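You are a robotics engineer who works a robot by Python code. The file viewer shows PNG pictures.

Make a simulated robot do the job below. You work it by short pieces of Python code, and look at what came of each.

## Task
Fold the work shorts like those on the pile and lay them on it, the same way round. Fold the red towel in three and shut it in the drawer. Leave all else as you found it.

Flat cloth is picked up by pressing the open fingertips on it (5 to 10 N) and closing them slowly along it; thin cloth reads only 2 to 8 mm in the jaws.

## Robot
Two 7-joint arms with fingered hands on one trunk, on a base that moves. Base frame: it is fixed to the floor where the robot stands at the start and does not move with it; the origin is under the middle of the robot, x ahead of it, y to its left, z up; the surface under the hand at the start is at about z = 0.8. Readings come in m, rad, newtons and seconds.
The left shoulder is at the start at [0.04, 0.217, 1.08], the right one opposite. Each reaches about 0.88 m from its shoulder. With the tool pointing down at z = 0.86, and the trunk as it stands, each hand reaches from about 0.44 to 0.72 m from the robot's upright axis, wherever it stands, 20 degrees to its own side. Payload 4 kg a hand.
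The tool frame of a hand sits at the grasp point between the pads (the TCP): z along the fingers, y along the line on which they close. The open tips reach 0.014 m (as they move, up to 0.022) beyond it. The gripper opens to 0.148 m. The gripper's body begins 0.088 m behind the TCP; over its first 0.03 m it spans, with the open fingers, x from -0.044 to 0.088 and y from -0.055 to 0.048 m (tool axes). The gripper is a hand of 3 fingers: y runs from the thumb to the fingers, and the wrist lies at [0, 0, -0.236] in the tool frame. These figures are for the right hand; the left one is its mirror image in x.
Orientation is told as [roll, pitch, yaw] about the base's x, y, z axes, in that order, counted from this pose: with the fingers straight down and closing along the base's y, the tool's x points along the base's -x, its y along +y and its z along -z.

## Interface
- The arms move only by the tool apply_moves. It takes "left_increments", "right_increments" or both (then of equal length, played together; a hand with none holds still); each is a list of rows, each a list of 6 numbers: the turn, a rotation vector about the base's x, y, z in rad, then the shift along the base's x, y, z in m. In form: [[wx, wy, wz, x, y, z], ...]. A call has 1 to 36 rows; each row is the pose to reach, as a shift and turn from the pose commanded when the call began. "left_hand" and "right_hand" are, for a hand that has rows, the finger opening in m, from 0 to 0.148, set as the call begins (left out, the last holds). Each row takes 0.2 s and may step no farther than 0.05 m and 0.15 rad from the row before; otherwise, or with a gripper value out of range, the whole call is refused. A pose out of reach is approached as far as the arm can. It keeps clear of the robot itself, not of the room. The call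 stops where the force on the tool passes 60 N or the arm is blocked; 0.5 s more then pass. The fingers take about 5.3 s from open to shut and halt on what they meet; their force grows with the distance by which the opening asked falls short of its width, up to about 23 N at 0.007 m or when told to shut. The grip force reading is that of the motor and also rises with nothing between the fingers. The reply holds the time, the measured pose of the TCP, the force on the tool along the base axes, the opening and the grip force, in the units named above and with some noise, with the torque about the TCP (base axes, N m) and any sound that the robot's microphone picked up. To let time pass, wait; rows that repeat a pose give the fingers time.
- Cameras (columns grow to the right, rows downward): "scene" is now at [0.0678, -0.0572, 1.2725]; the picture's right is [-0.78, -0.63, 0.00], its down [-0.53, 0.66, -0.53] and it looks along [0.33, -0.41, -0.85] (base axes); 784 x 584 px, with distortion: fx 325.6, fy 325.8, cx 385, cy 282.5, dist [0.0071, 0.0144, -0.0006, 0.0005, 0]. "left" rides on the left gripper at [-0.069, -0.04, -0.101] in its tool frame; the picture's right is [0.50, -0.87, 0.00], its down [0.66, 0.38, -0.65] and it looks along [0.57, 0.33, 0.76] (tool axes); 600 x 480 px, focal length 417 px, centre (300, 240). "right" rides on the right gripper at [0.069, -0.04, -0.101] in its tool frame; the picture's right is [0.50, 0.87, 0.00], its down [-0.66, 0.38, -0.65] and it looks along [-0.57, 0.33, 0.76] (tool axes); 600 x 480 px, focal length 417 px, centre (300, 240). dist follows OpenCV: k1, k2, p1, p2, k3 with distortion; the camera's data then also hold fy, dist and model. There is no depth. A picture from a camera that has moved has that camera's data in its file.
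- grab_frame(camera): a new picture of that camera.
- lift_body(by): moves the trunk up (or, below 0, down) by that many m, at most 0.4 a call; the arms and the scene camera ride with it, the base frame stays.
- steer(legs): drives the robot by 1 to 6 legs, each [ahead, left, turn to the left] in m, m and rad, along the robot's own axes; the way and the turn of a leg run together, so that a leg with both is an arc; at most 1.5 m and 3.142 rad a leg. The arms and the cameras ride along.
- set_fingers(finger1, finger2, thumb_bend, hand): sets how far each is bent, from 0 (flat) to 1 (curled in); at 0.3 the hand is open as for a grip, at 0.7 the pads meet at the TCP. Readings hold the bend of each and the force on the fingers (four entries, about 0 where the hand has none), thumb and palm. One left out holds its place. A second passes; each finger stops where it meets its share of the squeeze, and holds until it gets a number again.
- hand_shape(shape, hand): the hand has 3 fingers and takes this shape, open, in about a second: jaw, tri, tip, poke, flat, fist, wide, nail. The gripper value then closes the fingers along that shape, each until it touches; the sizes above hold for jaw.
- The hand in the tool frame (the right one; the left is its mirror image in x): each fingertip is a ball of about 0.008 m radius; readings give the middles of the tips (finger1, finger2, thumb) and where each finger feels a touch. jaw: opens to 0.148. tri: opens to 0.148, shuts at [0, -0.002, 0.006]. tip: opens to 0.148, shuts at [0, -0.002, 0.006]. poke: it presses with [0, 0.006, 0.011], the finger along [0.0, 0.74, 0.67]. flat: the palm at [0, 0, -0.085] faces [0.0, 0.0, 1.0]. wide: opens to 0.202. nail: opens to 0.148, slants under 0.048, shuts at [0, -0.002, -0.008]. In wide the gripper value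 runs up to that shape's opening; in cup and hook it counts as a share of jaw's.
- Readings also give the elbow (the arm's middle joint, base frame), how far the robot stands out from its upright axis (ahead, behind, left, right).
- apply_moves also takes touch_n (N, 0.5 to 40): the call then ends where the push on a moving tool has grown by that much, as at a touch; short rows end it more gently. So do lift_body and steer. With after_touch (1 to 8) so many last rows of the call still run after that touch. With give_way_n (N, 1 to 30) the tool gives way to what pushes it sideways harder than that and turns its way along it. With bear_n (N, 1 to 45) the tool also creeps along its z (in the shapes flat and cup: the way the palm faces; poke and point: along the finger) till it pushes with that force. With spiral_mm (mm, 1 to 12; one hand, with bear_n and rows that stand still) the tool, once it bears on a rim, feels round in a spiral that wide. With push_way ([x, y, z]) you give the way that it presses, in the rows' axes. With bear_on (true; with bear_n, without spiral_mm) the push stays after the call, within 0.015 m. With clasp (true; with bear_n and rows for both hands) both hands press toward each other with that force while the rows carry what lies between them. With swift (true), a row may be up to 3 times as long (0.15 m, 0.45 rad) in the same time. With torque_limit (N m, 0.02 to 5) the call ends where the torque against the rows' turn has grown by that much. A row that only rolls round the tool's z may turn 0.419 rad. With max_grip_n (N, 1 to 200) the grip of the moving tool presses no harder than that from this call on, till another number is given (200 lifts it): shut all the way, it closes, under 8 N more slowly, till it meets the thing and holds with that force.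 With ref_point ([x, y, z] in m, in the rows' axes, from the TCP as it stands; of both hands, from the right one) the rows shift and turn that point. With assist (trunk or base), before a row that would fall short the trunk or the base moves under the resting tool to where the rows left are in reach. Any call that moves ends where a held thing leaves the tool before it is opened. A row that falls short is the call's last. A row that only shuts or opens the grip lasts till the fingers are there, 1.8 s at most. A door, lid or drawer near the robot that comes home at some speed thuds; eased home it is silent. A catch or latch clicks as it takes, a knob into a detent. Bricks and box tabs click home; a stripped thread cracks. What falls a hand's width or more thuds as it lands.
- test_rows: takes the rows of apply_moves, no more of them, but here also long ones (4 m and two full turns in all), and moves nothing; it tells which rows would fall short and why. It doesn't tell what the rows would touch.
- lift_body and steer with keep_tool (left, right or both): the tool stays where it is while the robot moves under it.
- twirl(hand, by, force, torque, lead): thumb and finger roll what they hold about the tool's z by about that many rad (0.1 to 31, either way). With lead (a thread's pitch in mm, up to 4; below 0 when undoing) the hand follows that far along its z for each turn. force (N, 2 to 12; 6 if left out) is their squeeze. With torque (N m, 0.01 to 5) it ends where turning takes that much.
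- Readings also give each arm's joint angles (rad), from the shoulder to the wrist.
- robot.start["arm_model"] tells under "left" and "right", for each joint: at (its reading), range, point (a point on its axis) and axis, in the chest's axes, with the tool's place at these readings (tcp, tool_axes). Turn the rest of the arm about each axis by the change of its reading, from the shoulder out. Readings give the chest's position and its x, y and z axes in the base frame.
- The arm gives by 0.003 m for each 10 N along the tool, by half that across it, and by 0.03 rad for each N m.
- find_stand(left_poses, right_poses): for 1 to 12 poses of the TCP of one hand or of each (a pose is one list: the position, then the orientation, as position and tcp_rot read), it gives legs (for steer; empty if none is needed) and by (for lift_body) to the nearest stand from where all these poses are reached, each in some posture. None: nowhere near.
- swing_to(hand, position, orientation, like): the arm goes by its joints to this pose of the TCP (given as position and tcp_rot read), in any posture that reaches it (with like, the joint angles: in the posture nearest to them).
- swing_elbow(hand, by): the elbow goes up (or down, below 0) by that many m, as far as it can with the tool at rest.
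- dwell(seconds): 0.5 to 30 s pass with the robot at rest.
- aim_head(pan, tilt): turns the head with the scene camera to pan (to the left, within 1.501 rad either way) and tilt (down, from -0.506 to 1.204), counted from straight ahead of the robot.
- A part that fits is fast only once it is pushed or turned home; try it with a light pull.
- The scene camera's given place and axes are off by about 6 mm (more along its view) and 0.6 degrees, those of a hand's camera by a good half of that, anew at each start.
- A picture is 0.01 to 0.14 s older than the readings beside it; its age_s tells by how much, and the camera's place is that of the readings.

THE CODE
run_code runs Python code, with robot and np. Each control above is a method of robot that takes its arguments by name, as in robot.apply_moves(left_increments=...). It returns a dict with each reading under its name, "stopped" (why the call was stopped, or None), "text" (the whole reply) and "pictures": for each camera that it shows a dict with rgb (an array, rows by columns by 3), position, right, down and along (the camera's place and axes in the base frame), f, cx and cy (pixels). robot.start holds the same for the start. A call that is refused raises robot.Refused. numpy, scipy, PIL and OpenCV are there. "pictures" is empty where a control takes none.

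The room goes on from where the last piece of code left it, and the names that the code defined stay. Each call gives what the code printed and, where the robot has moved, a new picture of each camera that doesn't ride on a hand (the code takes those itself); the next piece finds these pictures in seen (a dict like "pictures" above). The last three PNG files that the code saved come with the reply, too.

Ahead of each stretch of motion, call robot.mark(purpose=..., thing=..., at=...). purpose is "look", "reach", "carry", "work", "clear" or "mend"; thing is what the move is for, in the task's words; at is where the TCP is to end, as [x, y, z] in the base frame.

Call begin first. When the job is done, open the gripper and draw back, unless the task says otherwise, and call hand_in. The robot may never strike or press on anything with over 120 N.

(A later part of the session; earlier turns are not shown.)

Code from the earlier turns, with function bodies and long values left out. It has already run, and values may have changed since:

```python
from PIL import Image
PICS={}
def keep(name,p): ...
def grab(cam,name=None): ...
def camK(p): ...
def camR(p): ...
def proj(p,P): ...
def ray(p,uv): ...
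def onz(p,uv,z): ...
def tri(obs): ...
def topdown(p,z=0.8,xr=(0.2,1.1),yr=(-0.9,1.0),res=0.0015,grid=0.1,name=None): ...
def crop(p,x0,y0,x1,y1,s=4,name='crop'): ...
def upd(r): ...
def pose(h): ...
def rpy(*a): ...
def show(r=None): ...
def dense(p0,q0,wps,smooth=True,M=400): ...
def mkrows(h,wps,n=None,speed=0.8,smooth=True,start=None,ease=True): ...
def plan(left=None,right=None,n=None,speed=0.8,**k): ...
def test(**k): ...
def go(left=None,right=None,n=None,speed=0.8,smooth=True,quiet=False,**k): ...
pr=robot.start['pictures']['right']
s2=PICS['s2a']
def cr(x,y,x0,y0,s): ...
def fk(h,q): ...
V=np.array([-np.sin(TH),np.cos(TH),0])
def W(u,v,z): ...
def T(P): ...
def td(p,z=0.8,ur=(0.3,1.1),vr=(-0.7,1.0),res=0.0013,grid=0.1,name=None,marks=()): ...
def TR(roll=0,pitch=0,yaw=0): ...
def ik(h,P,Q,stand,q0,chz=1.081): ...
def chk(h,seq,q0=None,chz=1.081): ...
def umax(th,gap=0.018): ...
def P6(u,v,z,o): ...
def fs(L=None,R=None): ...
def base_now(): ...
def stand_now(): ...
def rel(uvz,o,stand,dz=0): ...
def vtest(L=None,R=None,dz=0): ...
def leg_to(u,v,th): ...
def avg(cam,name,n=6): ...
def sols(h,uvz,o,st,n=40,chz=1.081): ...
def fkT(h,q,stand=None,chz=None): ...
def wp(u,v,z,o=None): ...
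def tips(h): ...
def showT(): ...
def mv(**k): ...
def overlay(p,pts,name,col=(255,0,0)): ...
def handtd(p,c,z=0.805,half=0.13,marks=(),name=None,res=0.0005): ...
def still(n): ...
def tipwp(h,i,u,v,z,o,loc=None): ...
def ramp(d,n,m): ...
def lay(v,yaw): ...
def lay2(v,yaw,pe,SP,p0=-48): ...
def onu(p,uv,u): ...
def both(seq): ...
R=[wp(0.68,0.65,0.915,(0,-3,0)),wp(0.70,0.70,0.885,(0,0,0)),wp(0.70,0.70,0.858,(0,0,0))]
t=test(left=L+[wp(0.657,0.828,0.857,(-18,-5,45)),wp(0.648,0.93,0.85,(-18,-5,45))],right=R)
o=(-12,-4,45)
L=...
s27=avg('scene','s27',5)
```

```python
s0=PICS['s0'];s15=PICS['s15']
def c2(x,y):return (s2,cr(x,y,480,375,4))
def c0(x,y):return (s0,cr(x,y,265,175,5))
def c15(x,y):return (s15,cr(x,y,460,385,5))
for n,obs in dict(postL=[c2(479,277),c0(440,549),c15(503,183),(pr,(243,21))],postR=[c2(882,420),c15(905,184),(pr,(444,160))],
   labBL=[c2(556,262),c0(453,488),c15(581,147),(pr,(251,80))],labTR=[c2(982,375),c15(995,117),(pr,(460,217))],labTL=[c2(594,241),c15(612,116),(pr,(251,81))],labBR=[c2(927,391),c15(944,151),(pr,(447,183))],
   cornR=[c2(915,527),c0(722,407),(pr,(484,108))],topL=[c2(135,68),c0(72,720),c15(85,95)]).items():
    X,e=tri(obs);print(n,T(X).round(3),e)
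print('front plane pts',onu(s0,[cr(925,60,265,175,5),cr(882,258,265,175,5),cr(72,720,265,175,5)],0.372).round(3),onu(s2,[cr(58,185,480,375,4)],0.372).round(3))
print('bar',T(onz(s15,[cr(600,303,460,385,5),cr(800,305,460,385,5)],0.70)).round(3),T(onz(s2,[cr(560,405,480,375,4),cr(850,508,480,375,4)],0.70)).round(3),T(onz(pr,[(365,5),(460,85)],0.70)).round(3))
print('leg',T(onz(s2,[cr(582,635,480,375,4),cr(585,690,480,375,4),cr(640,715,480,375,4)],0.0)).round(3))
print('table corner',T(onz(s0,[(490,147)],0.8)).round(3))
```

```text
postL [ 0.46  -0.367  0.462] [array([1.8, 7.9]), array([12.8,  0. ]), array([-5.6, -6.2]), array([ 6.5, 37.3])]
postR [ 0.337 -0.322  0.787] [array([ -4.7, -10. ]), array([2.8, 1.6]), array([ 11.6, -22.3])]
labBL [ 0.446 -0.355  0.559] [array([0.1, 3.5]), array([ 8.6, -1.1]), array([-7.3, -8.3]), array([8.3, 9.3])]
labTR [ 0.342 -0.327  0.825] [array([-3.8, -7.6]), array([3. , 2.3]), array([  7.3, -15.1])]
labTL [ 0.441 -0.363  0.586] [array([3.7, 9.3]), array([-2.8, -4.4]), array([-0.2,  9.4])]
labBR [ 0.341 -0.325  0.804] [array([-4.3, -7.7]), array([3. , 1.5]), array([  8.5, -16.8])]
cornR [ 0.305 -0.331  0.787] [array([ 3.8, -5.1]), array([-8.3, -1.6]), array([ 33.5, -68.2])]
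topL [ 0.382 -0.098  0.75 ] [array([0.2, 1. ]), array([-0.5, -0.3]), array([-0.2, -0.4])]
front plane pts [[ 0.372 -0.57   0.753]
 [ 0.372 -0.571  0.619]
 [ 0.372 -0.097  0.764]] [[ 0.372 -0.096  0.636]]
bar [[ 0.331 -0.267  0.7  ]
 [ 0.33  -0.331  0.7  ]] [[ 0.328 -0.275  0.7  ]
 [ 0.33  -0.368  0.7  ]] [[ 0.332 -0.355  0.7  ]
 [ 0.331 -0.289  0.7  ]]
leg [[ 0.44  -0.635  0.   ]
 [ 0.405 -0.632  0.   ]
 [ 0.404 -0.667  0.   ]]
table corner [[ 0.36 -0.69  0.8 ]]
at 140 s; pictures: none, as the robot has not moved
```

```python
for n,obs in dict(postL=[c2(479,277),c0(440,549),c15(503,183),(pr,(444,160))],postR=[c2(882,420),c15(905,184),(pr,(243,21))],cornL=[c2(505,385),c0(510,595),c15(560,297),(pr,(484,108))]).items():
    X,e=tri(obs);print(n,T(X).round(3),e)
td(PICS['s15'],0.803,vr=(-0.6,-0.05),ur=(0.35,0.95),res=0.0008,grid=0.05,name='tdT')
ST1=(0.02,-0.32,0);ST2=(-0.18,-0.32,0)
def tw(v,yaw,y0): 
    return [((0.465,v,0.93),(0,0,y0),ST1),((0.465,v,0.87),(0,0,yaw),ST1),((0.465,v,0.815),(0,0,yaw),ST1),((0.42,v,0.87),(0,10,yaw),ST1),((0.365,v,0.93),(0,22,yaw),ST1),((0.41,v,0.89),(0,35,yaw),ST1),((0.45,v,0.848),(0,42,yaw),ST1),((0.53,v,0.86),(0,22,yaw),ST1),((0.66,v,0.87),(0,0,yaw),ST1),((0.665,v,0.815),(0,0,yaw),ST1),((0.63,v,0.89),(0,-15,yaw),ST1),((0.48,v,0.89),(0,-25,yaw),ST2),((0.47,v,0.848),(0,-45,yaw),ST2),((0.38,v,0.87),(0,-40,yaw),ST2)]
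for dz in (0,0.05):
    print(dz);r_=vtest(L=tw(-0.18,60,55),R=tw(-0.475,120,70),dz=dz)
```

```text
postL [ 0.37  -0.256  0.691] [array([0.9, 0.9]), array([-1.2,  0.6]), array([0.9, 0.6]), array([-1.7,  1.2])]
postR [ 0.374 -0.398  0.684] [array([-0.1, -0.1]), array([-0.2, -0.6]), array([ 0.9, -2.1])]
cornL [ 0.333 -0.262  0.69 ] [array([ 0.3, -0.6]), array([-0.8,  0.7]), array([1.4, 1.1]), array([-1.3,  0.3])]
0
every row is in reach
0.05
every row is in reach
at 140 s; pictures: scene, tdT.png
```

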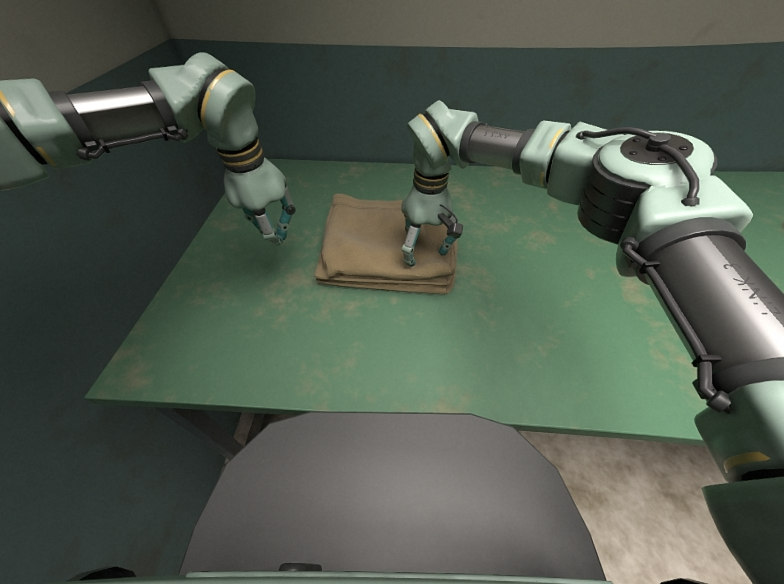

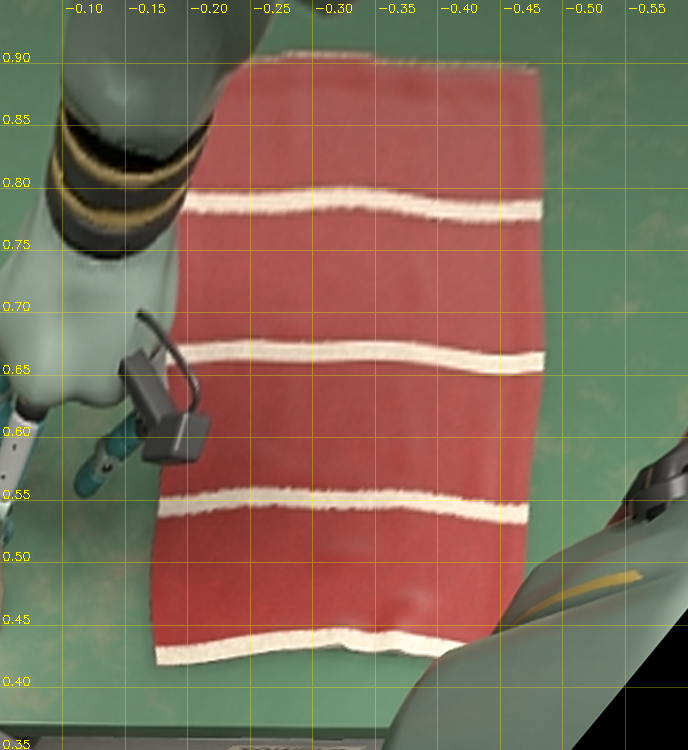

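```python
robot.mark(purpose='clear',thing='work shorts',at=list(W(0.61,0.53,0.935)))
r=mv(right=[wp(0.695,0.695,0.90,(0,0,3)),wp(0.61,0.53,0.935,(0,0,70))],left=[wp(0.63,0.975,0.935,(0,0,55))],left_hand=0.06,right_hand=0.06)
s28=avg('scene','s28',5);crop(s28,295,175,475,305,s=6,name='c28')
robot.mark(purpose='reach',thing='red towel, near corners',at=list(W(0.465,-0.475,0.815)))
l=leg_to(0.02,-0.322,0);print(l)
r=upd(robot.steer(legs=[l]));showT()
s29=avg('scene','s29',4)
td(s29,0.803,vr=(-0.65,0.0),ur=(0.3,0.95),res=0.0008,grid=0.05,name='td29');
```

```text
t 142.7 stopped None stand [0.084 0.735 3.237] chest z 1.1185
  left [0.6309 0.9748 0.9355] rpy [ 0.2 -0.2 55. ] F [0.6, 0.4, -0.9] w 0.0602 g 0.0 ff [0.1, 0.0, 0.0, 0.0, 0.0, 0.0] 
     tips [[0.634, 1.013, 0.93], [0.596, 0.958, 0.929], [0.662, 0.953, 0.929]] q [1.808, 0.602, -1.799, 1.487, -1.941, 1.806, -0.377] el [0.41 1.15 1.19]
  right [0.6101 0.5292 0.9337] rpy [ 0.2  0.2 69.7] F [-1.8, 0.8, 2.5] w 0.0594 g 0.0 ff [0.0, 0.0, 0.1, 0.1, 0.0, 0.0] 
     tips [[0.581, 0.506, 0.928], [0.604, 0.566, 0.928], [0.646, 0.516, 0.928]] q [1.901, 0.721, -1.909, 1.702, -1.861, 1.71, 0.81] el [0.43 0.32 1.2 ]
   ["left joints allow a turn about the tool's z of: [2.618, -3.84]", "right joints allow a turn about the tool's z of: [2.269, -3.84]"]
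[-0.09369858023879903, -1.055103228278935, -0.05650245035569947]
t 148.6 stopped None stand [ 0.027 -0.34   0.43 ] chest z 1.1185
  left [ 0.5824 -0.1259  0.9358] rpy [ 0.2 -0.3 52.2] F [0.2, 0.4, -0.5] w 0.0602 g 0.1 ff [0.0, 0.1, 0.1, 0.0, 0.1, 0.0] 
     tips [[0.588, -0.088, 0.93], [0.547, -0.141, 0.929], [0.613, -0.149, 0.93]] q [1.81, 0.602, -1.798, 1.489, -1.941, 1.806, -0.375] el [0.37 0.06 1.19]
  right [ 0.5406 -0.5695  0.9337] rpy [ 0.2  0.1 66.9] F [-1.8, 0.8, 2.0] w 0.0594 g 0.0 ff [0.1, 0.0, 0.0, 0.0, 0.1, 0.0] 
     tips [[0.511, -0.591, 0.928], [0.536, -0.532, 0.928], [0.576, -0.584, 0.928]] q [1.901, 0.721, -1.909, 1.702, -1.861, 1.71, 0.81] el [ 0.35 -0.77  1.2 ]
at 149 s; pictures: scene, c28.png, td29.png
```

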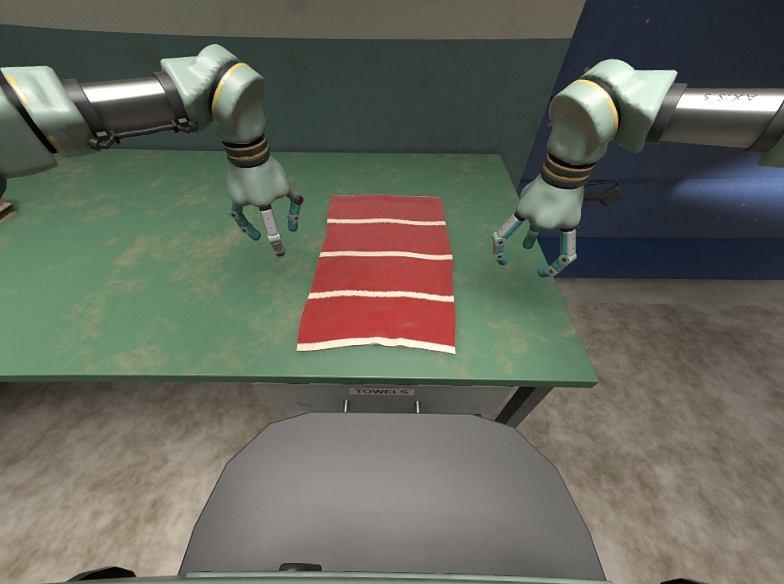

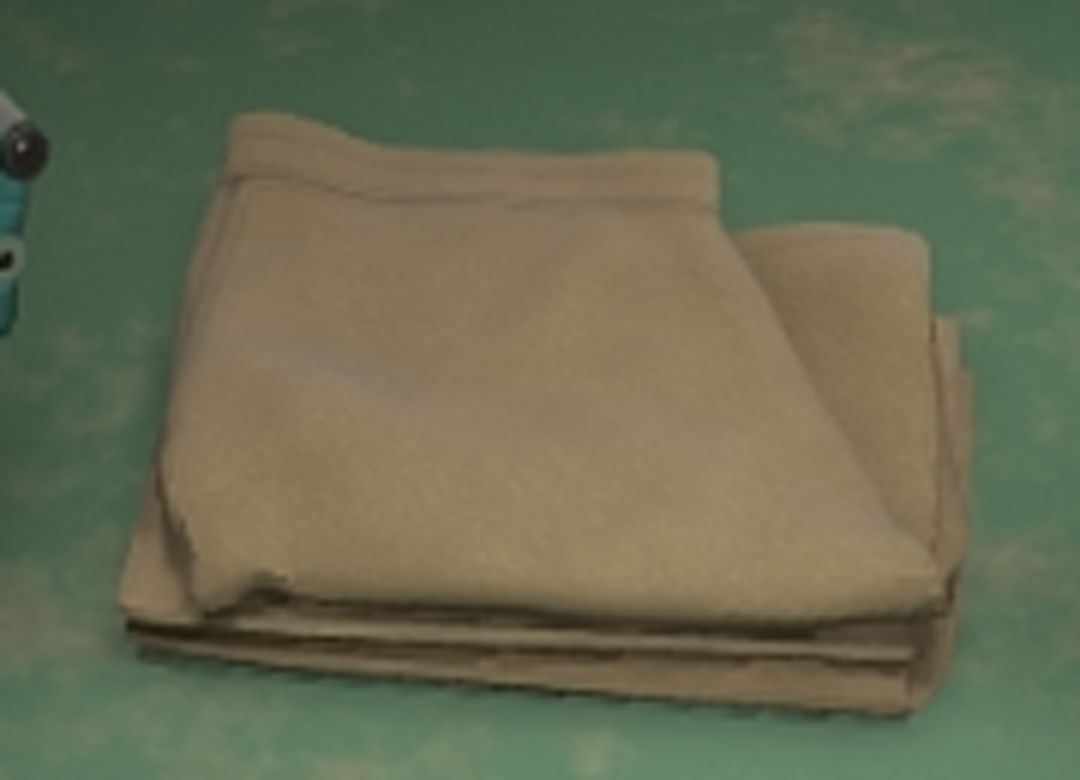

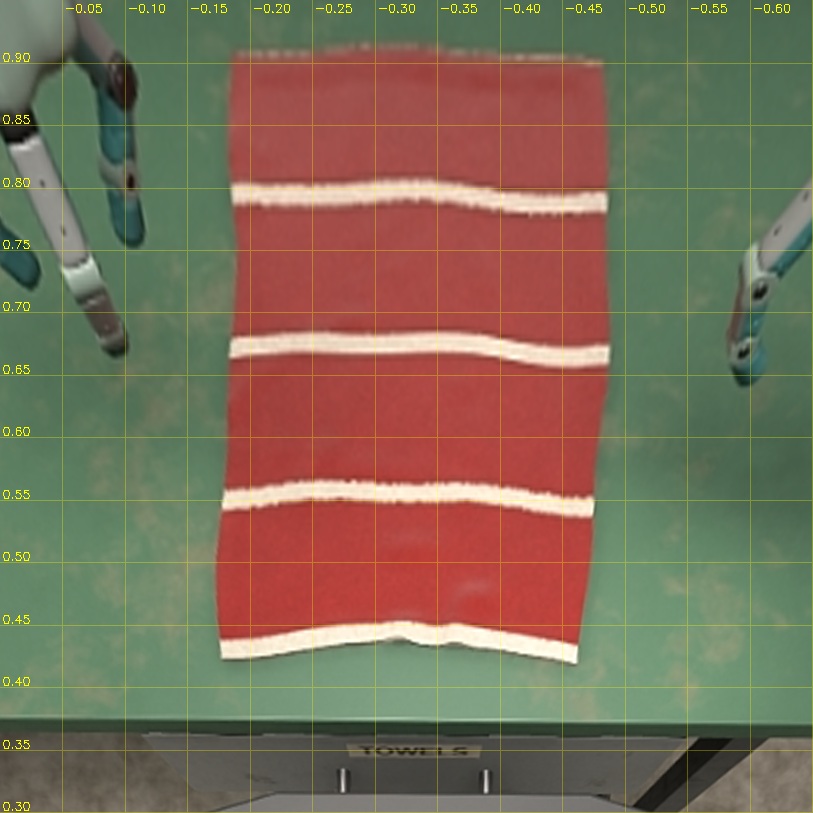

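```python
L=[wp(0.50,-0.16,0.895,(0,0,58)),wp(0.470,-0.170,0.845,(0,0,60))]
R=[wp(0.49,-0.495,0.895,(0,0,108)),wp(0.469,-0.470,0.845,(0,0,120))]
r=mv(left=L,right=R)
pl_=avg('left','l30',2);pr_=avg('right','r30',2)
a=handtd(pl_,(0.47,-0.19),z=0.803,marks=tips('left'));b=handtd(pr_,(0.47,-0.45),z=0.803,marks=tips('right'))
Image.fromarray(np.hstack([a,b])).save('h.png')
```

```text
t 150.8 stopped None stand [ 0.027 -0.34   0.43 ] chest z 1.1185
  left [ 0.4701 -0.1699  0.8455] rpy [ 0.   0.  59.9] F [0.2, 0.7, -0.5] w 0.0602 g 0.0 ff [0.0, 0.0, 0.0, 0.0, 0.0, 0.0] 
     tips [[0.47, -0.132, 0.84], [0.437, -0.19, 0.839], [0.503, -0.189, 0.839]] q [1.618, 0.679, -1.759, 1.988, -2.117, 1.691, 0.264] el [0.37 0.09 1.13]
  right [ 0.4687 -0.4698  0.845 ] rpy [-1.000e-01 -1.000e-01  1.202e+02] F [-2.5, 0.5, 3.6] w 0.0594 g 0.0 ff [0.1, 0.1, 0.0, 0.0, 0.1, 0.0] 
     tips [[0.468, -0.507, 0.839], [0.436, -0.451, 0.839], [0.502, -0.45, 0.839]] q [1.747, 0.565, -1.937, 1.981, -1.979, 1.501, 0.429] el [ 0.39 -0.73  1.16]
   ["left joints allow a turn about the tool's z of: [3.316, -3.316]", "right joints allow a turn about the tool's z of: [3.142, -3.491]"]
at 151 s; pictures: scene, h.png
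```

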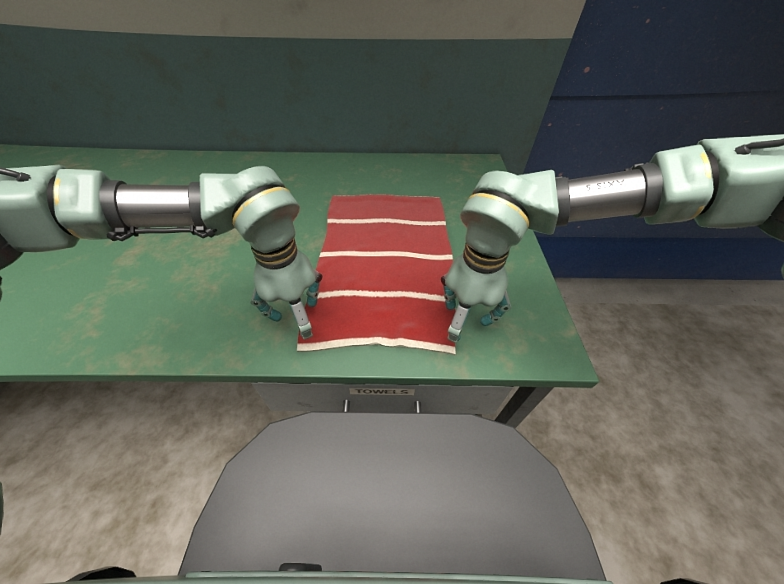

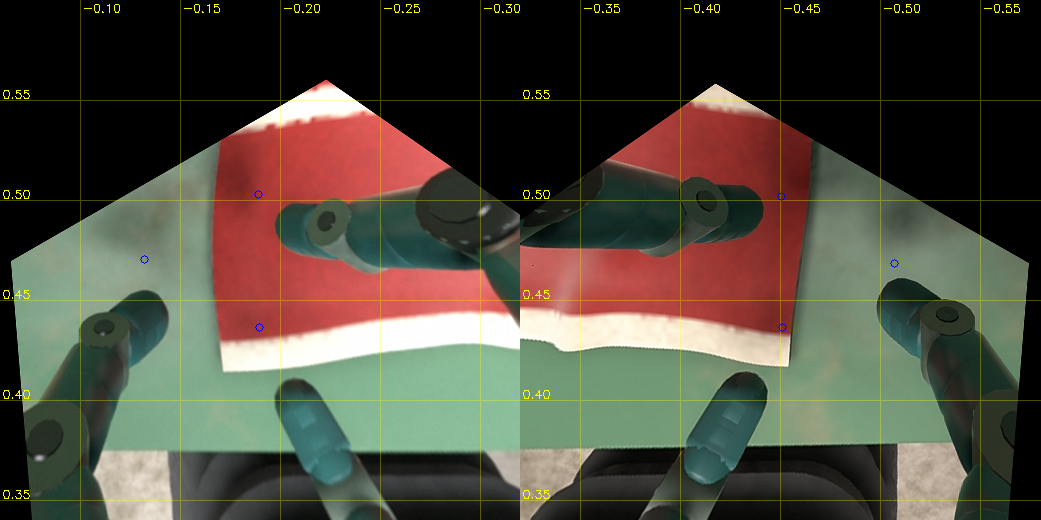

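```python
k=plan(left=[wp(0.464,-0.162,0.820,(0,0,60))],right=[wp(0.464,-0.464,0.820,(0,0,120))],n=3)
r=upd(robot.apply_moves(**k))
r=upd(robot.apply_moves(left_increments=still(6),right_increments=still(6),bear_n=9));showT()
r=upd(robot.apply_moves(left_increments=ramp(-0.012*V,12,18),right_increments=ramp(0.012*V,12,18),bear_n=9,left_hand=0.0,right_hand=0.0));showT()
print(r['left_bend'],r['right_bend'])
grab('left','l31');grab('right','r31');
s31=avg('scene','s31',2);crop(s31,245,185,515,385,s=4,name='c31');
```

```text
t 154.4 stopped None stand [ 0.027 -0.34   0.43 ] chest z 1.1186
  left [ 0.4641 -0.1621  0.8166] rpy [-0.4 -0.1 60. ] F [-0.8, 2.7, 11.6] w 0.0597 g 0.0 ff [0.0, 0.0, 0.0, 0.1, 0.0, 0.0] 
     tips [[0.464, -0.124, 0.811], [0.431, -0.182, 0.81], [0.496, -0.181, 0.811]] q [1.557, 0.703, -1.777, 1.998, -2.164, 1.642, 0.281] el [0.36 0.09 1.11]
  right [ 0.464  -0.4644  0.8174] rpy [  0.3   0.  119.7] F [-2.5, 1.0, 8.3] w 0.0594 g 0.1 ff [0.0, 0.0, 0.0, 0.1, 0.0, 0.1] 
     tips [[0.463, -0.502, 0.811], [0.432, -0.445, 0.812], [0.497, -0.445, 0.812]] q [1.686, 0.55, -1.95, 1.976, -2.03, 1.466, 0.48] el [ 0.39 -0.72  1.14]
   ["left joints allow a turn about the tool's z of: [3.491, -3.142]", "right joints allow a turn about the tool's z of: [3.142, -3.491]"]
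t 158.1 stopped None stand [ 0.027 -0.34   0.43 ] chest z 1.1186
  left [ 0.4642 -0.1739  0.8151] rpy [-0.1 -0.2 59.9] F [-0.7, 1.8, 8.7] w 0.0154 g 23.0 ff [0.1, 0.0, 0.0, 0.1, 0.0, 0.0] 
     tips [[0.468, -0.168, 0.811], [0.456, -0.18, 0.811], [0.478, -0.182, 0.813]] q [1.552, 0.67, -1.775, 1.993, -2.173, 1.648, 0.307] el [0.37 0.08 1.11]
  right [ 0.4645 -0.4521  0.8175] rpy [ 1.000e-01 -1.000e-01  1.197e+02] F [-2.8, 0.2, 9.1] w 0.0014 g 23.0 ff [0.1, 0.0, 0.0, 0.0, 0.1, 0.0] 
     tips [[0.463, -0.459, 0.811], [0.454, -0.448, 0.811], [0.473, -0.447, 0.811]] q [1.681, 0.517, -1.941, 1.963, -2.03, 1.473, 0.499] el [ 0.4  -0.71  1.14]
   ["left joints allow a turn about the tool's z of: [3.491, -3.142]", "right joints allow a turn about the tool's z of: [3.142, -3.491]"]
[0.71, 0.7, 0.63] [0.7, 0.69, 0.7]
at 158 s; pictures: scene, l31.png, r31.png, c31.png
```

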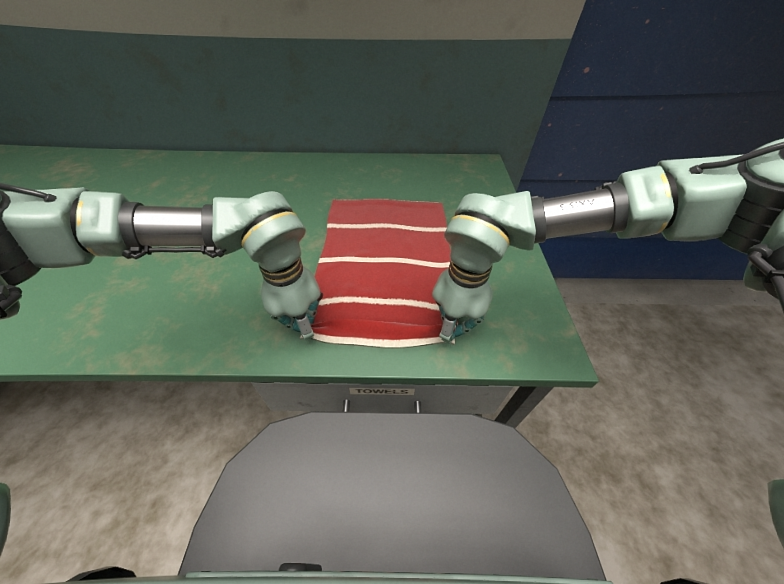

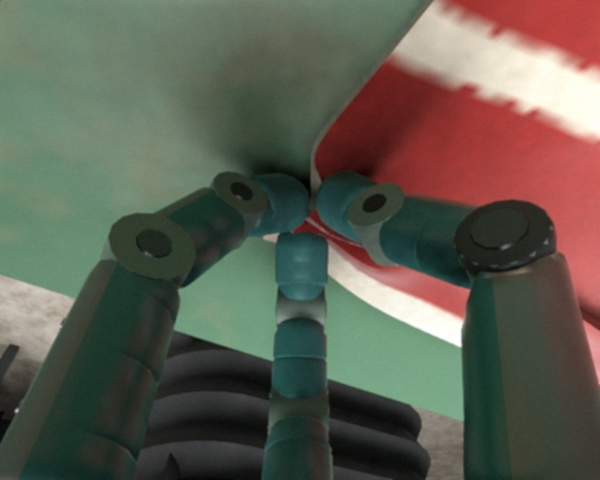

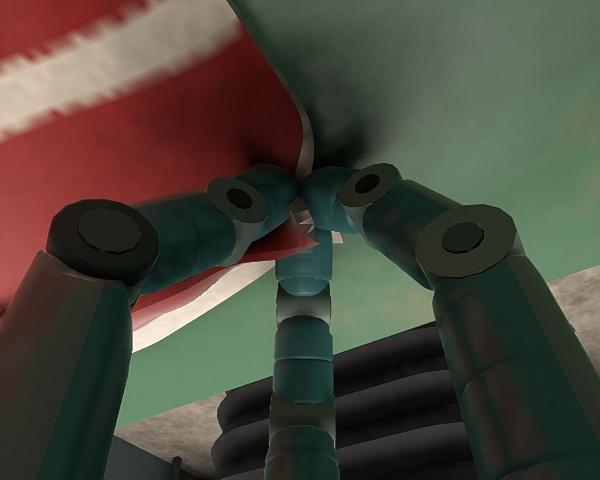

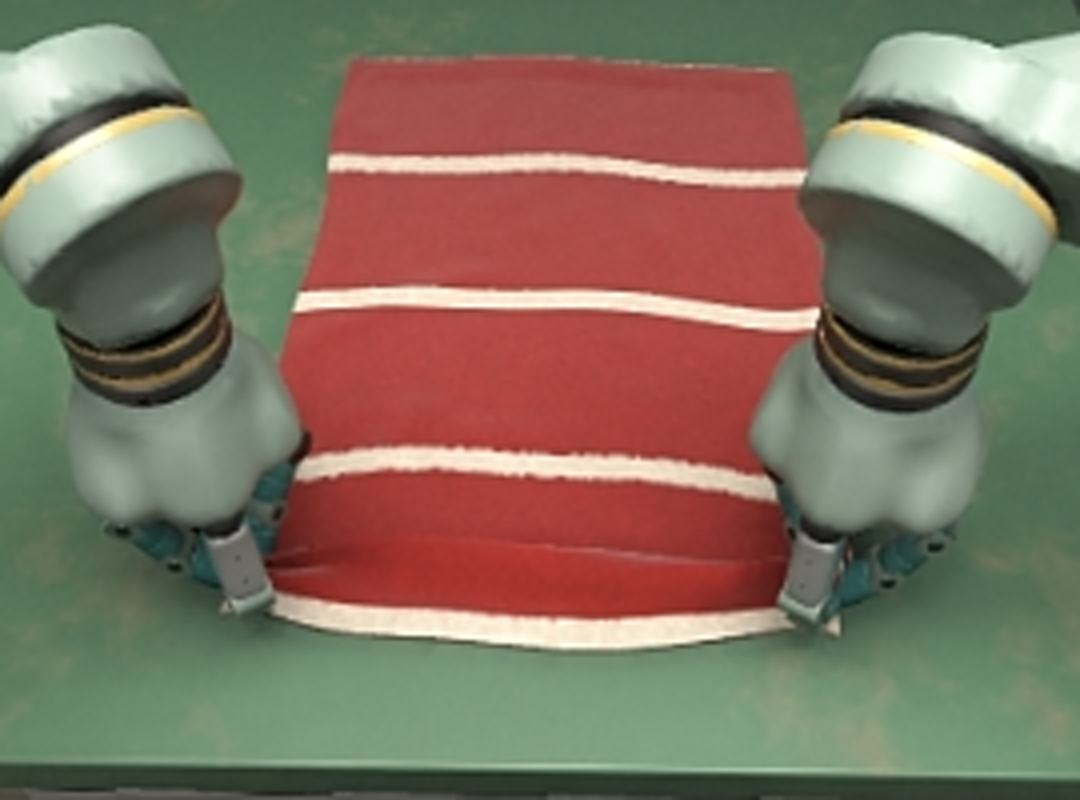

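```python
robot.mark(purpose='work',thing='red towel, fold the near third over',at=list(W(0.45,-0.46,0.848)))
def tb(seq,vl,vr): return dict(left=[wp(u,vl,z,(0,p,60)) for u,z,p in seq],right=[wp(u,vr,z,(0,p,120)) for u,z,p in seq])
k=dict(left=[wp(0.455,-0.176,0.845,(0,3,60)),wp(0.42,-0.181,0.885,(0,12,60)),wp(0.372,-0.184,0.93,(0,22,60))],right=[wp(0.455,-0.454,0.845,(0,3,120)),wp(0.42,-0.459,0.885,(0,12,120)),wp(0.372,-0.462,0.93,(0,22,120))])
r=mv(**k,n=10)
s32=avg('scene','s32',3)
td(s32,0.803,vr=(-0.65,0.0),ur=(0.3,0.95),res=0.0008,grid=0.05,name='td32');grab('right','r32');
```

```text
t 160.6 stopped None stand [ 0.027 -0.34   0.43 ] chest z 1.1185
  left [ 0.3715 -0.1836  0.9259] rpy [ 0.  22.5 60. ] F [0.4, 0.9, -1.1] w 0.0151 g 23.1 ff [0.0, 0.0, 0.0, 0.1, 0.0, 0.0] 
     tips [[0.373, -0.177, 0.92], [0.363, -0.19, 0.925], [0.384, -0.191, 0.918]] q [1.71, 0.66, -1.669, 2.019, -1.735, 1.955, 0.176] el [0.37 0.08 1.16]
  right [ 0.3718 -0.4623  0.9277] rpy [ -0.   22.2 120.1] F [-1.3, 1.2, 2.8] w 0.0014 g 23.0 ff [0.0, 0.0, 0.0, 0.0, 0.1, 0.0] 
     tips [[0.368, -0.47, 0.923], [0.36, -0.458, 0.926], [0.377, -0.458, 0.919]] q [1.829, 0.574, -1.82, 2.009, -1.58, 1.761, 0.272] el [ 0.38 -0.73  1.19]
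   ["left joints allow a turn about the tool's z of: [3.142, -3.142]", "right joints allow a turn about the tool's z of: [2.618, -3.142]"]
at 161 s; pictures: scene, td32.png, r32.png
```

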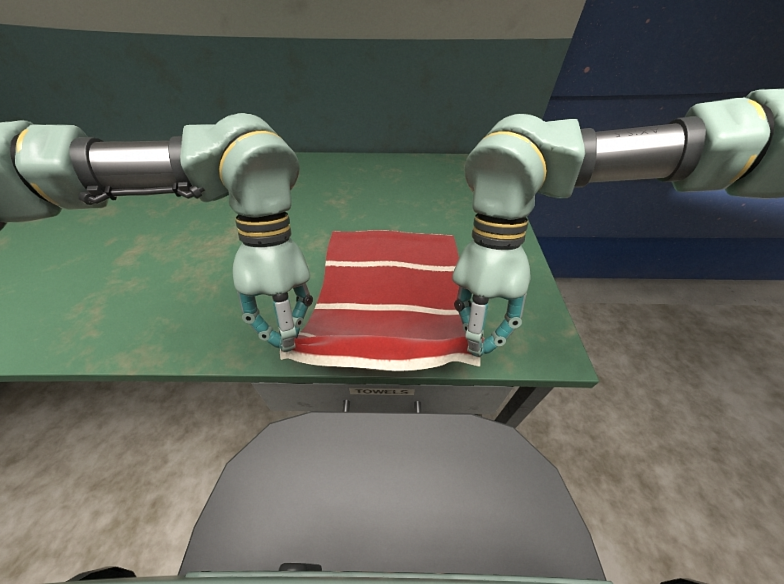

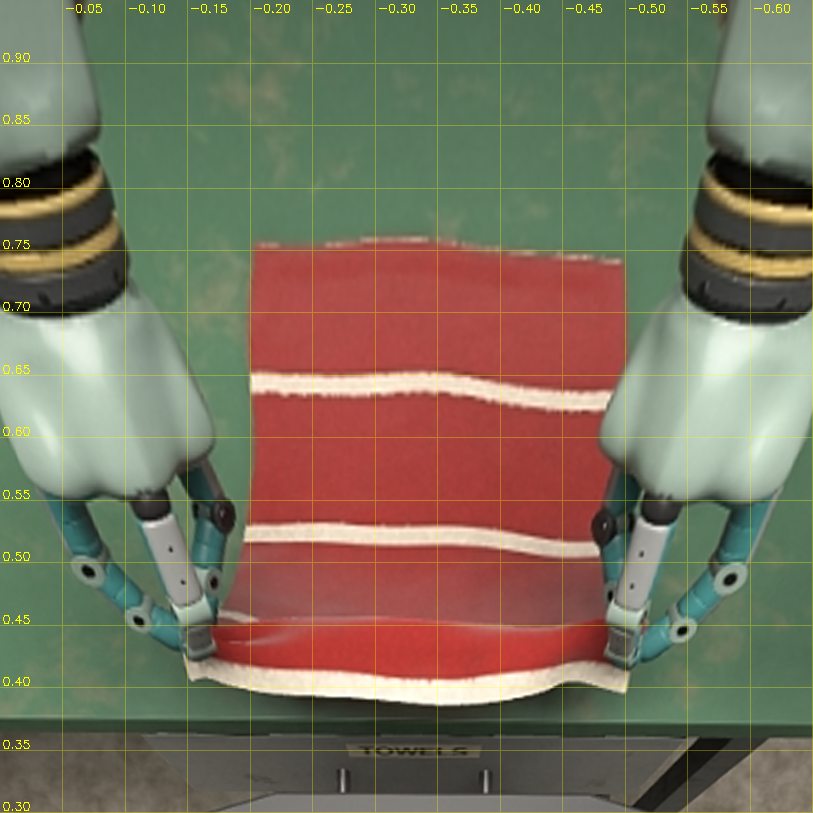

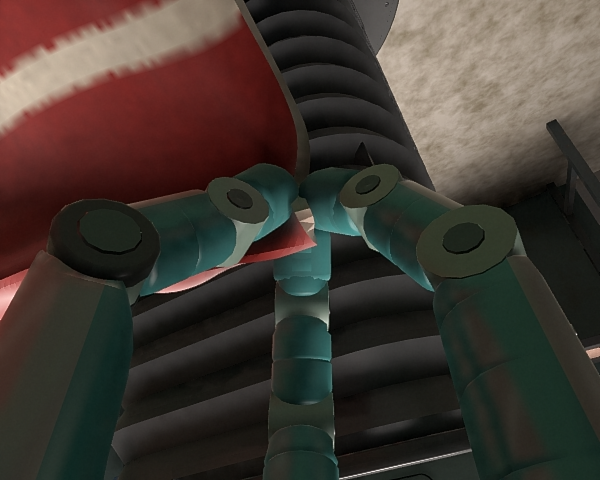

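```python
k=dict(left=[wp(0.350,-0.188,0.962,(0,28,60))],right=[wp(0.362,-0.466,0.957,(0,28,120))])
r=mv(**k,n=4)
s33=avg('scene','s33',3)
td(s33,0.803,vr=(-0.65,0.0),ur=(0.3,0.95),res=0.0008,grid=0.05,name='td33');
```

```text
t 162.2 stopped None stand [ 0.027 -0.34   0.43 ] chest z 1.1185
  left [ 0.3506 -0.1885  0.962 ] rpy [-0.  27.5 60. ] F [0.7, 1.0, -1.3] w 0.0151 g 22.7 ff [0.1, 0.0, 0.0, 0.0, 0.0, 0.1] 
     tips [[0.352, -0.182, 0.956], [0.342, -0.195, 0.962], [0.362, -0.196, 0.953]] q [1.751, 0.649, -1.63, 2.012, -1.632, 2.033, 0.164] el [0.37 0.08 1.17]
  right [ 0.3623 -0.4663  0.9571] rpy [  0.2  28.  119.7] F [-1.7, 1.4, 2.7] w 0.0014 g 23.1 ff [0.1, 0.1, 0.1, 0.1, 0.0, 0.1] 
     tips [[0.358, -0.474, 0.953], [0.351, -0.462, 0.956], [0.366, -0.462, 0.948]] q [1.861, 0.578, -1.806, 1.958, -1.489, 1.859, 0.187] el [ 0.38 -0.73  1.2 ]
   ["left joints allow a turn about the tool's z of: [3.142, -2.793]", "right joints allow a turn about the tool's z of: [2.793, -3.142]"]
at 162 s; pictures: scene, td33.png
```

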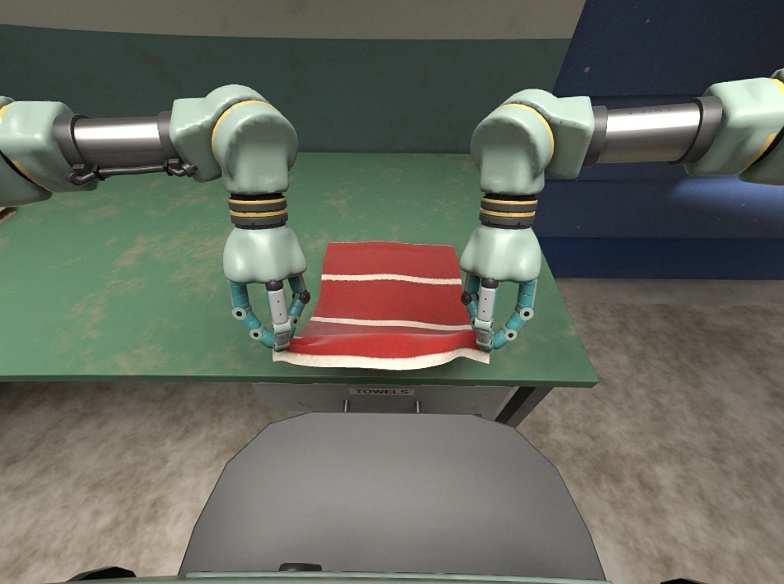

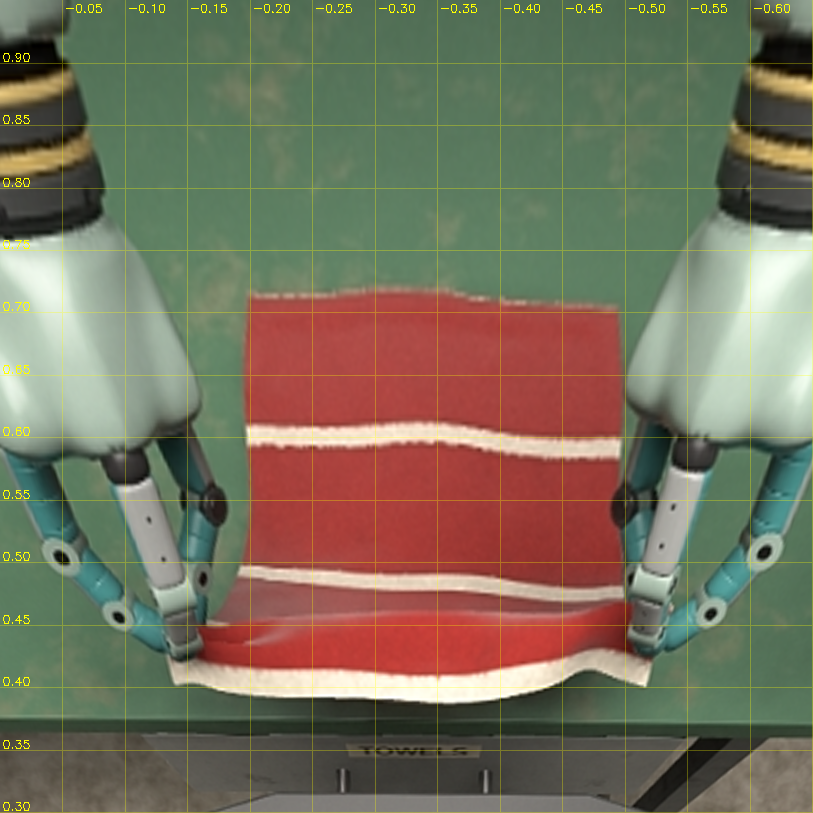

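```python
k=dict(left=[wp(0.378,-0.195,0.91,(0,34,60)),wp(0.415,-0.199,0.872,(0,41,60)),wp(0.449,-0.2,0.845,(0,47,60))],right=[wp(0.376,-0.472,0.91,(0,34,120)),wp(0.408,-0.476,0.872,(0,41,120)),wp(0.441,-0.477,0.845,(0,47,120))])
t=test(**k)
if 'every row is in reach' in t:
    r=mv(**k,n=9)
    s34=avg('scene','s34',3)
    td(s34,0.806,vr=(-0.65,0.0),ur=(0.3,0.95),res=0.0008,grid=0.05,name='td34');grab('right','r34');
```

```text
every row is in reach
left fingertips at the last pose, as now bent (base frame): [[0.427, -0.234, 0.839], [0.42, -0.246, 0.847], [0.434, -0.249, 0.833]]
right fingertips at the last pose, as now bent (base frame): [[0.388, -0.523, 0.842], [0.384, -0.51, 0.848], [0.396, -0.511, 0.835]]
t 164.8 stopped None stand [ 0.027 -0.34   0.43 ] chest z 1.1185
  left [ 0.4482 -0.2001  0.845 ] rpy [-0.  47.1 60. ] F [0.4, 1.5, -0.4] w 0.0146 g 23.2 ff [0.1, 0.0, 0.0, 0.1, 0.0, 0.0] 
     tips [[0.446, -0.195, 0.84], [0.441, -0.206, 0.847], [0.456, -0.207, 0.834]] q [1.56, 0.325, -1.967, 1.178, -1.646, 2.244, -0.557] el [ 0.42 -0.03  1.1 ]
  right [ 0.4412 -0.4769  0.8446] rpy [ -0.   46.8 120.1] F [-1.0, 1.7, 3.9] w 0.0014 g 22.7 ff [0.1, 0.0, 0.1, 0.0, 0.0, 0.1] 
     tips [[0.436, -0.485, 0.842], [0.43, -0.472, 0.847], [0.441, -0.472, 0.835]] q [1.616, 0.339, -2.068, 1.246, -1.501, 2.115, -0.489] el [ 0.42 -0.65  1.12]
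   ["left joints allow a turn about the tool's z of: [2.443, -3.84]", "right joints allow a turn about the tool's z of: [3.491, -2.443]"]
at 165 s; pictures: scene, td34.png, r34.png
```

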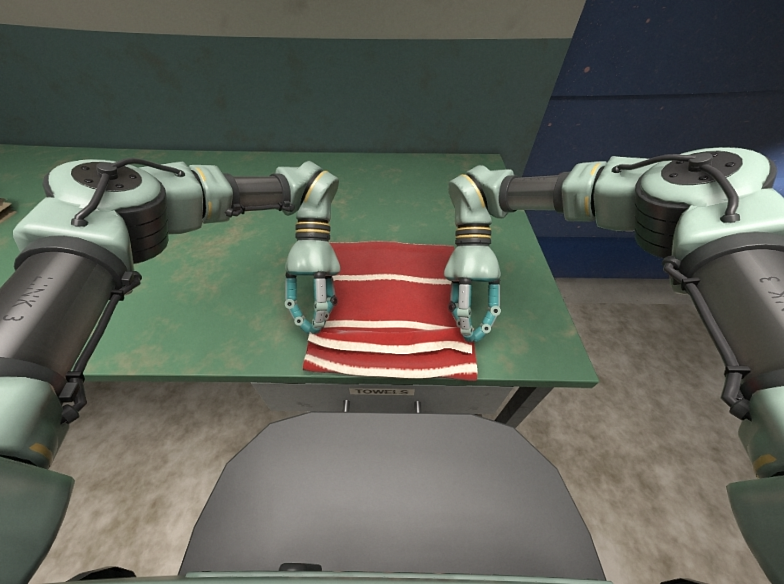

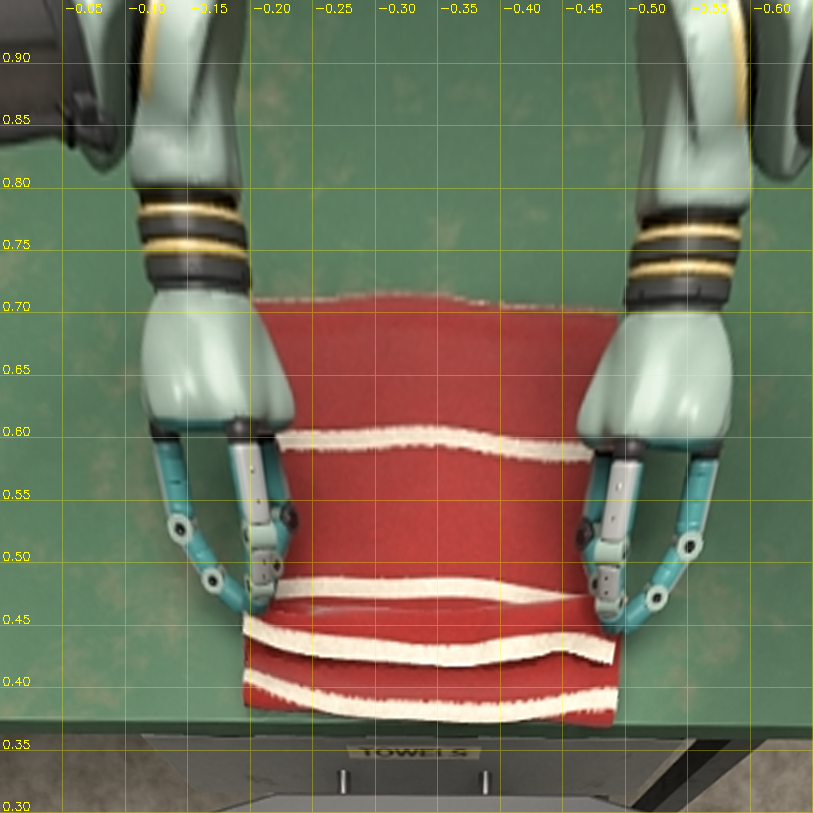

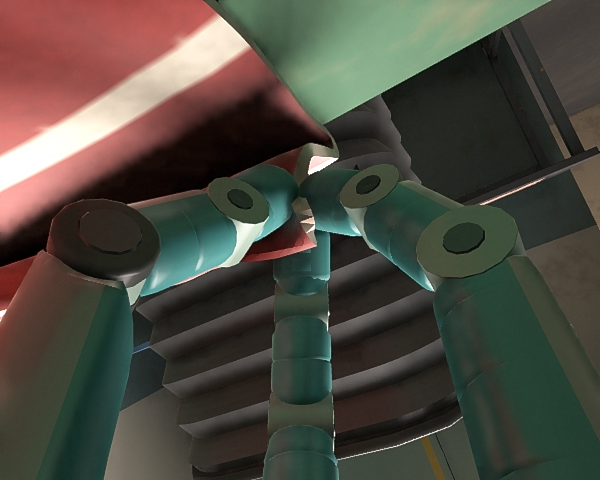

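```python
k=dict(left=[wp(0.459,-0.2,0.845,(0,47,60)),wp(0.463,-0.197,0.853,(0,47,60))],right=[wp(0.455,-0.477,0.845,(0,47,120)),wp(0.459,-0.48,0.853,(0,47,120))])
rows=plan(**k,n=9)
# most of the forward shift in the first two rows, while the pinch still holds
for h,w0 in(('left',k['left']),('right',k['right'])):
    p0,q0=pose(h);a=w0[0][0]-p0;b=w0[1][0]-p0
    rows[h+'_increments']=[[0,0,0]+list(a*0.7)]+[[0,0,0]+list(a+(b-a)*i/8) for i in range(9)]
r=upd(robot.apply_moves(**rows,left_hand=0.06,right_hand=0.06));showT()
s35=avg('scene','s35',3)
td(s35,0.806,vr=(-0.65,0.0),ur=(0.3,0.95),res=0.0008,grid=0.05,name='td35');grab('right','r35');
```

```text
t 167.2 stopped None stand [ 0.027 -0.34   0.43 ] chest z 1.1185
  left [ 0.4633 -0.1974  0.8526] rpy [ 0.1 47.1 60. ] F [0.6, 1.6, -1.1] w 0.0605 g 0.1 ff [0.0, 0.1, 0.0, 0.1, 0.0, 0.1] 
     tips [[0.459, -0.159, 0.848], [0.436, -0.216, 0.873], [0.481, -0.216, 0.824]] q [1.583, 0.29, -2.007, 1.089, -1.651, 2.299, -0.653] el [ 0.42 -0.04  1.11]
  right [ 0.4591 -0.4796  0.8527] rpy [  0.   46.7 120. ] F [-1.3, 2.1, 3.1] w 0.0602 g 0.1 ff [0.1, 0.0, 0.1, 0.0, 0.1, 0.1] 
     tips [[0.454, -0.518, 0.848], [0.432, -0.46, 0.873], [0.477, -0.461, 0.825]] q [1.632, 0.302, -2.103, 1.145, -1.511, 2.185, -0.595] el [ 0.42 -0.64  1.12]
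   ["left joints allow a turn about the tool's z of: [2.269, -3.665]", "right joints allow a turn about the tool's z of: [3.665, -2.269]"]
at 167 s; pictures: scene, td35.png, r35.png
```

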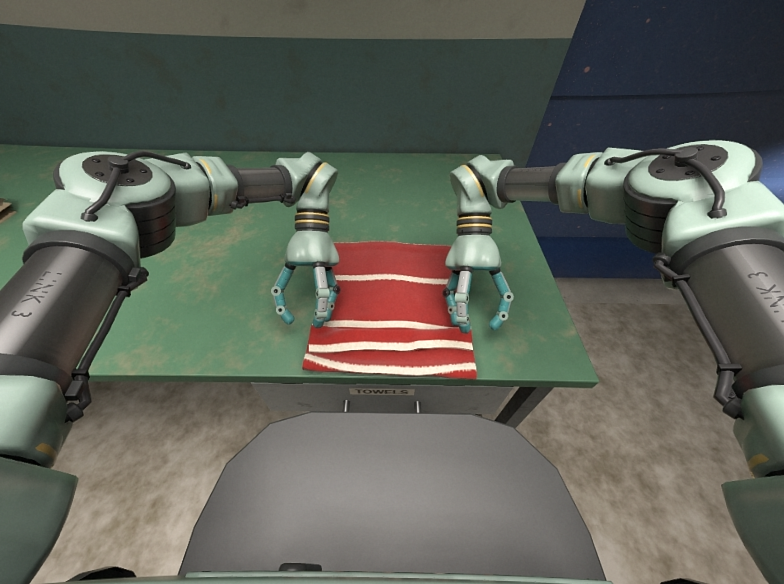

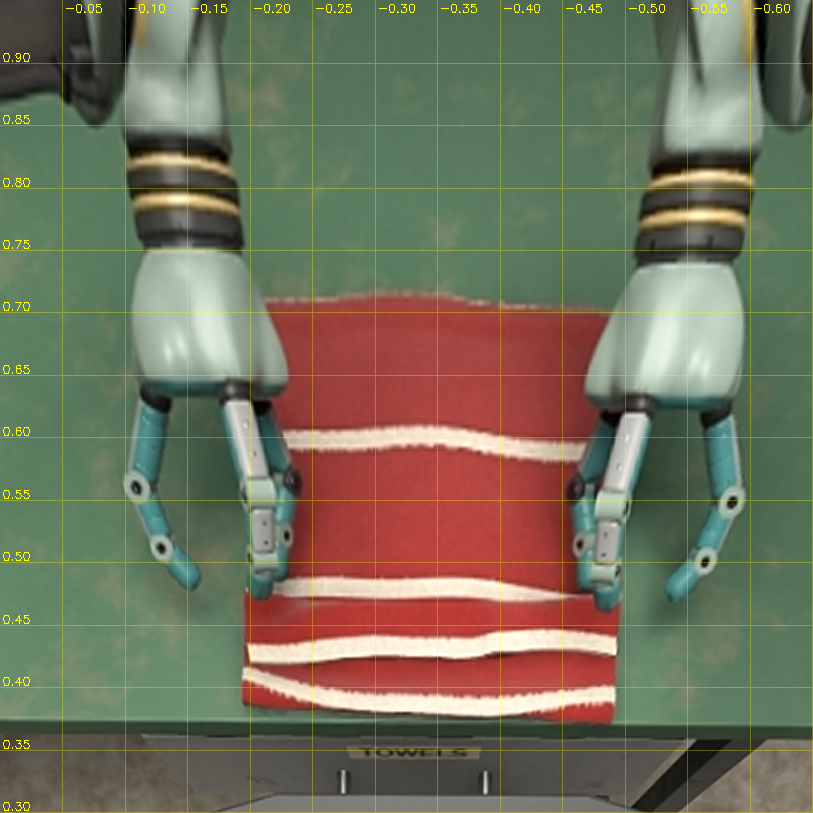

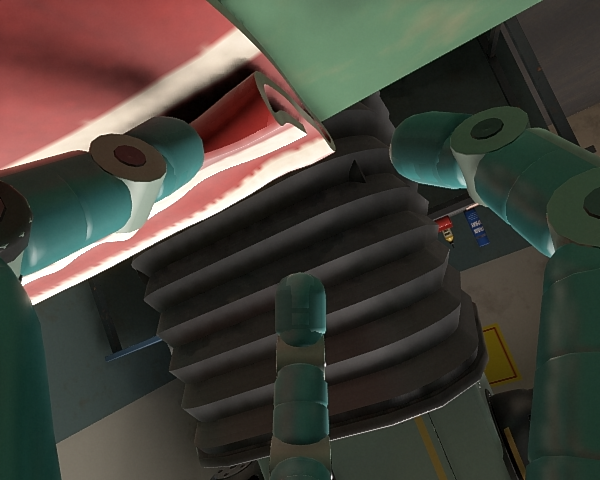

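```python
def sweep(h,v0,v1,yaw,du):
    return [tipwp(h,1,0.418+du,(v0+v1)/2,0.868,(0,12,yaw)),tipwp(h,1,0.404+du,v1,0.845,(0,-8,yaw)),tipwp(h,1,0.404+du,v1,0.824,(0,-14,yaw))],[tipwp(h,1,0.425+du,v1,0.8195,(0,-14,yaw)),tipwp(h,1,0.545+du,v1,0.8185,(0,-14,yaw)),tipwp(h,1,0.575+du,v1,0.845,(0,-8,yaw))]
La,Lb=sweep('left',-0.216,-0.26,60,0.002);Ra,Rb=sweep('right',-0.46,-0.42,120,0.0)
Lb.append(wp(0.660,-0.187,0.85,(0,0,60)));Rb.append(wp(0.651,-0.496,0.85,(0,0,120)))
t=test(left=La+Lb,right=Ra+Rb)
if 'every row is in reach' in t:
    r=go(left=La,right=Ra,quiet=True)
    r=mv(left=Lb,right=Rb,n=15)
    s36=avg('scene','s36',3)
    td(s36,0.806,vr=(-0.65,0.0),ur=(0.3,0.95),res=0.0008,grid=0.05,name='td36')
    pl_=avg('left','l36',2);pr_=avg('right','r36',2)
    a=handtd(pl_,(0.62,-0.22),z=0.803,marks=tips('left'));b=handtd(pr_,(0.62,-0.46),z=0.803,marks=tips('right'))
    Image.fromarray(np.hstack([a,b])).save('h.png')
```

```text
every row is in reach
left fingertips at the last pose, as now bent (base frame): [[0.643, -0.208, 0.844], [0.605, -0.262, 0.844], [0.671, -0.268, 0.844]]
right fingertips at the last pose, as now bent (base frame): [[0.598, -0.592, 0.844], [0.571, -0.532, 0.844], [0.636, -0.538, 0.844]]
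t 173.2 stopped None stand [ 0.027 -0.34   0.43 ] chest z 1.12
  left [ 0.6601 -0.1873  0.85  ] rpy [-0.1 -0.4 59.7] F [0.3, 0.5, -0.5] w 0.0599 g 0.1 ff [0.1, 0.0, 0.0, 0.0, 0.0, 0.1] 
     tips [[0.661, -0.149, 0.844], [0.627, -0.206, 0.844], [0.693, -0.206, 0.844]] q [1.614, 0.3, -1.808, 0.993, -1.923, 1.674, -0.367] el [ 0.42 -0.04  1.13]
  right [ 0.6509 -0.4963  0.8499] rpy [  0.2  -0.  120.1] F [-2.6, 1.3, 2.9] w 0.0599 g 0.1 ff [0.0, 0.1, 0.0, 0.1, 0.1, 0.0] 
     tips [[0.651, -0.534, 0.843], [0.618, -0.477, 0.844], [0.683, -0.477, 0.844]] q [1.682, 0.339, -1.951, 1.079, -1.773, 1.571, -0.295] el [ 0.42 -0.65  1.15]
   ["left joints allow a turn about the tool's z of: [2.618, -3.491]", "right joints allow a turn about the tool's z of: [3.316, -2.618]"]
at 173 s; pictures: scene, td36.png, h.png
```

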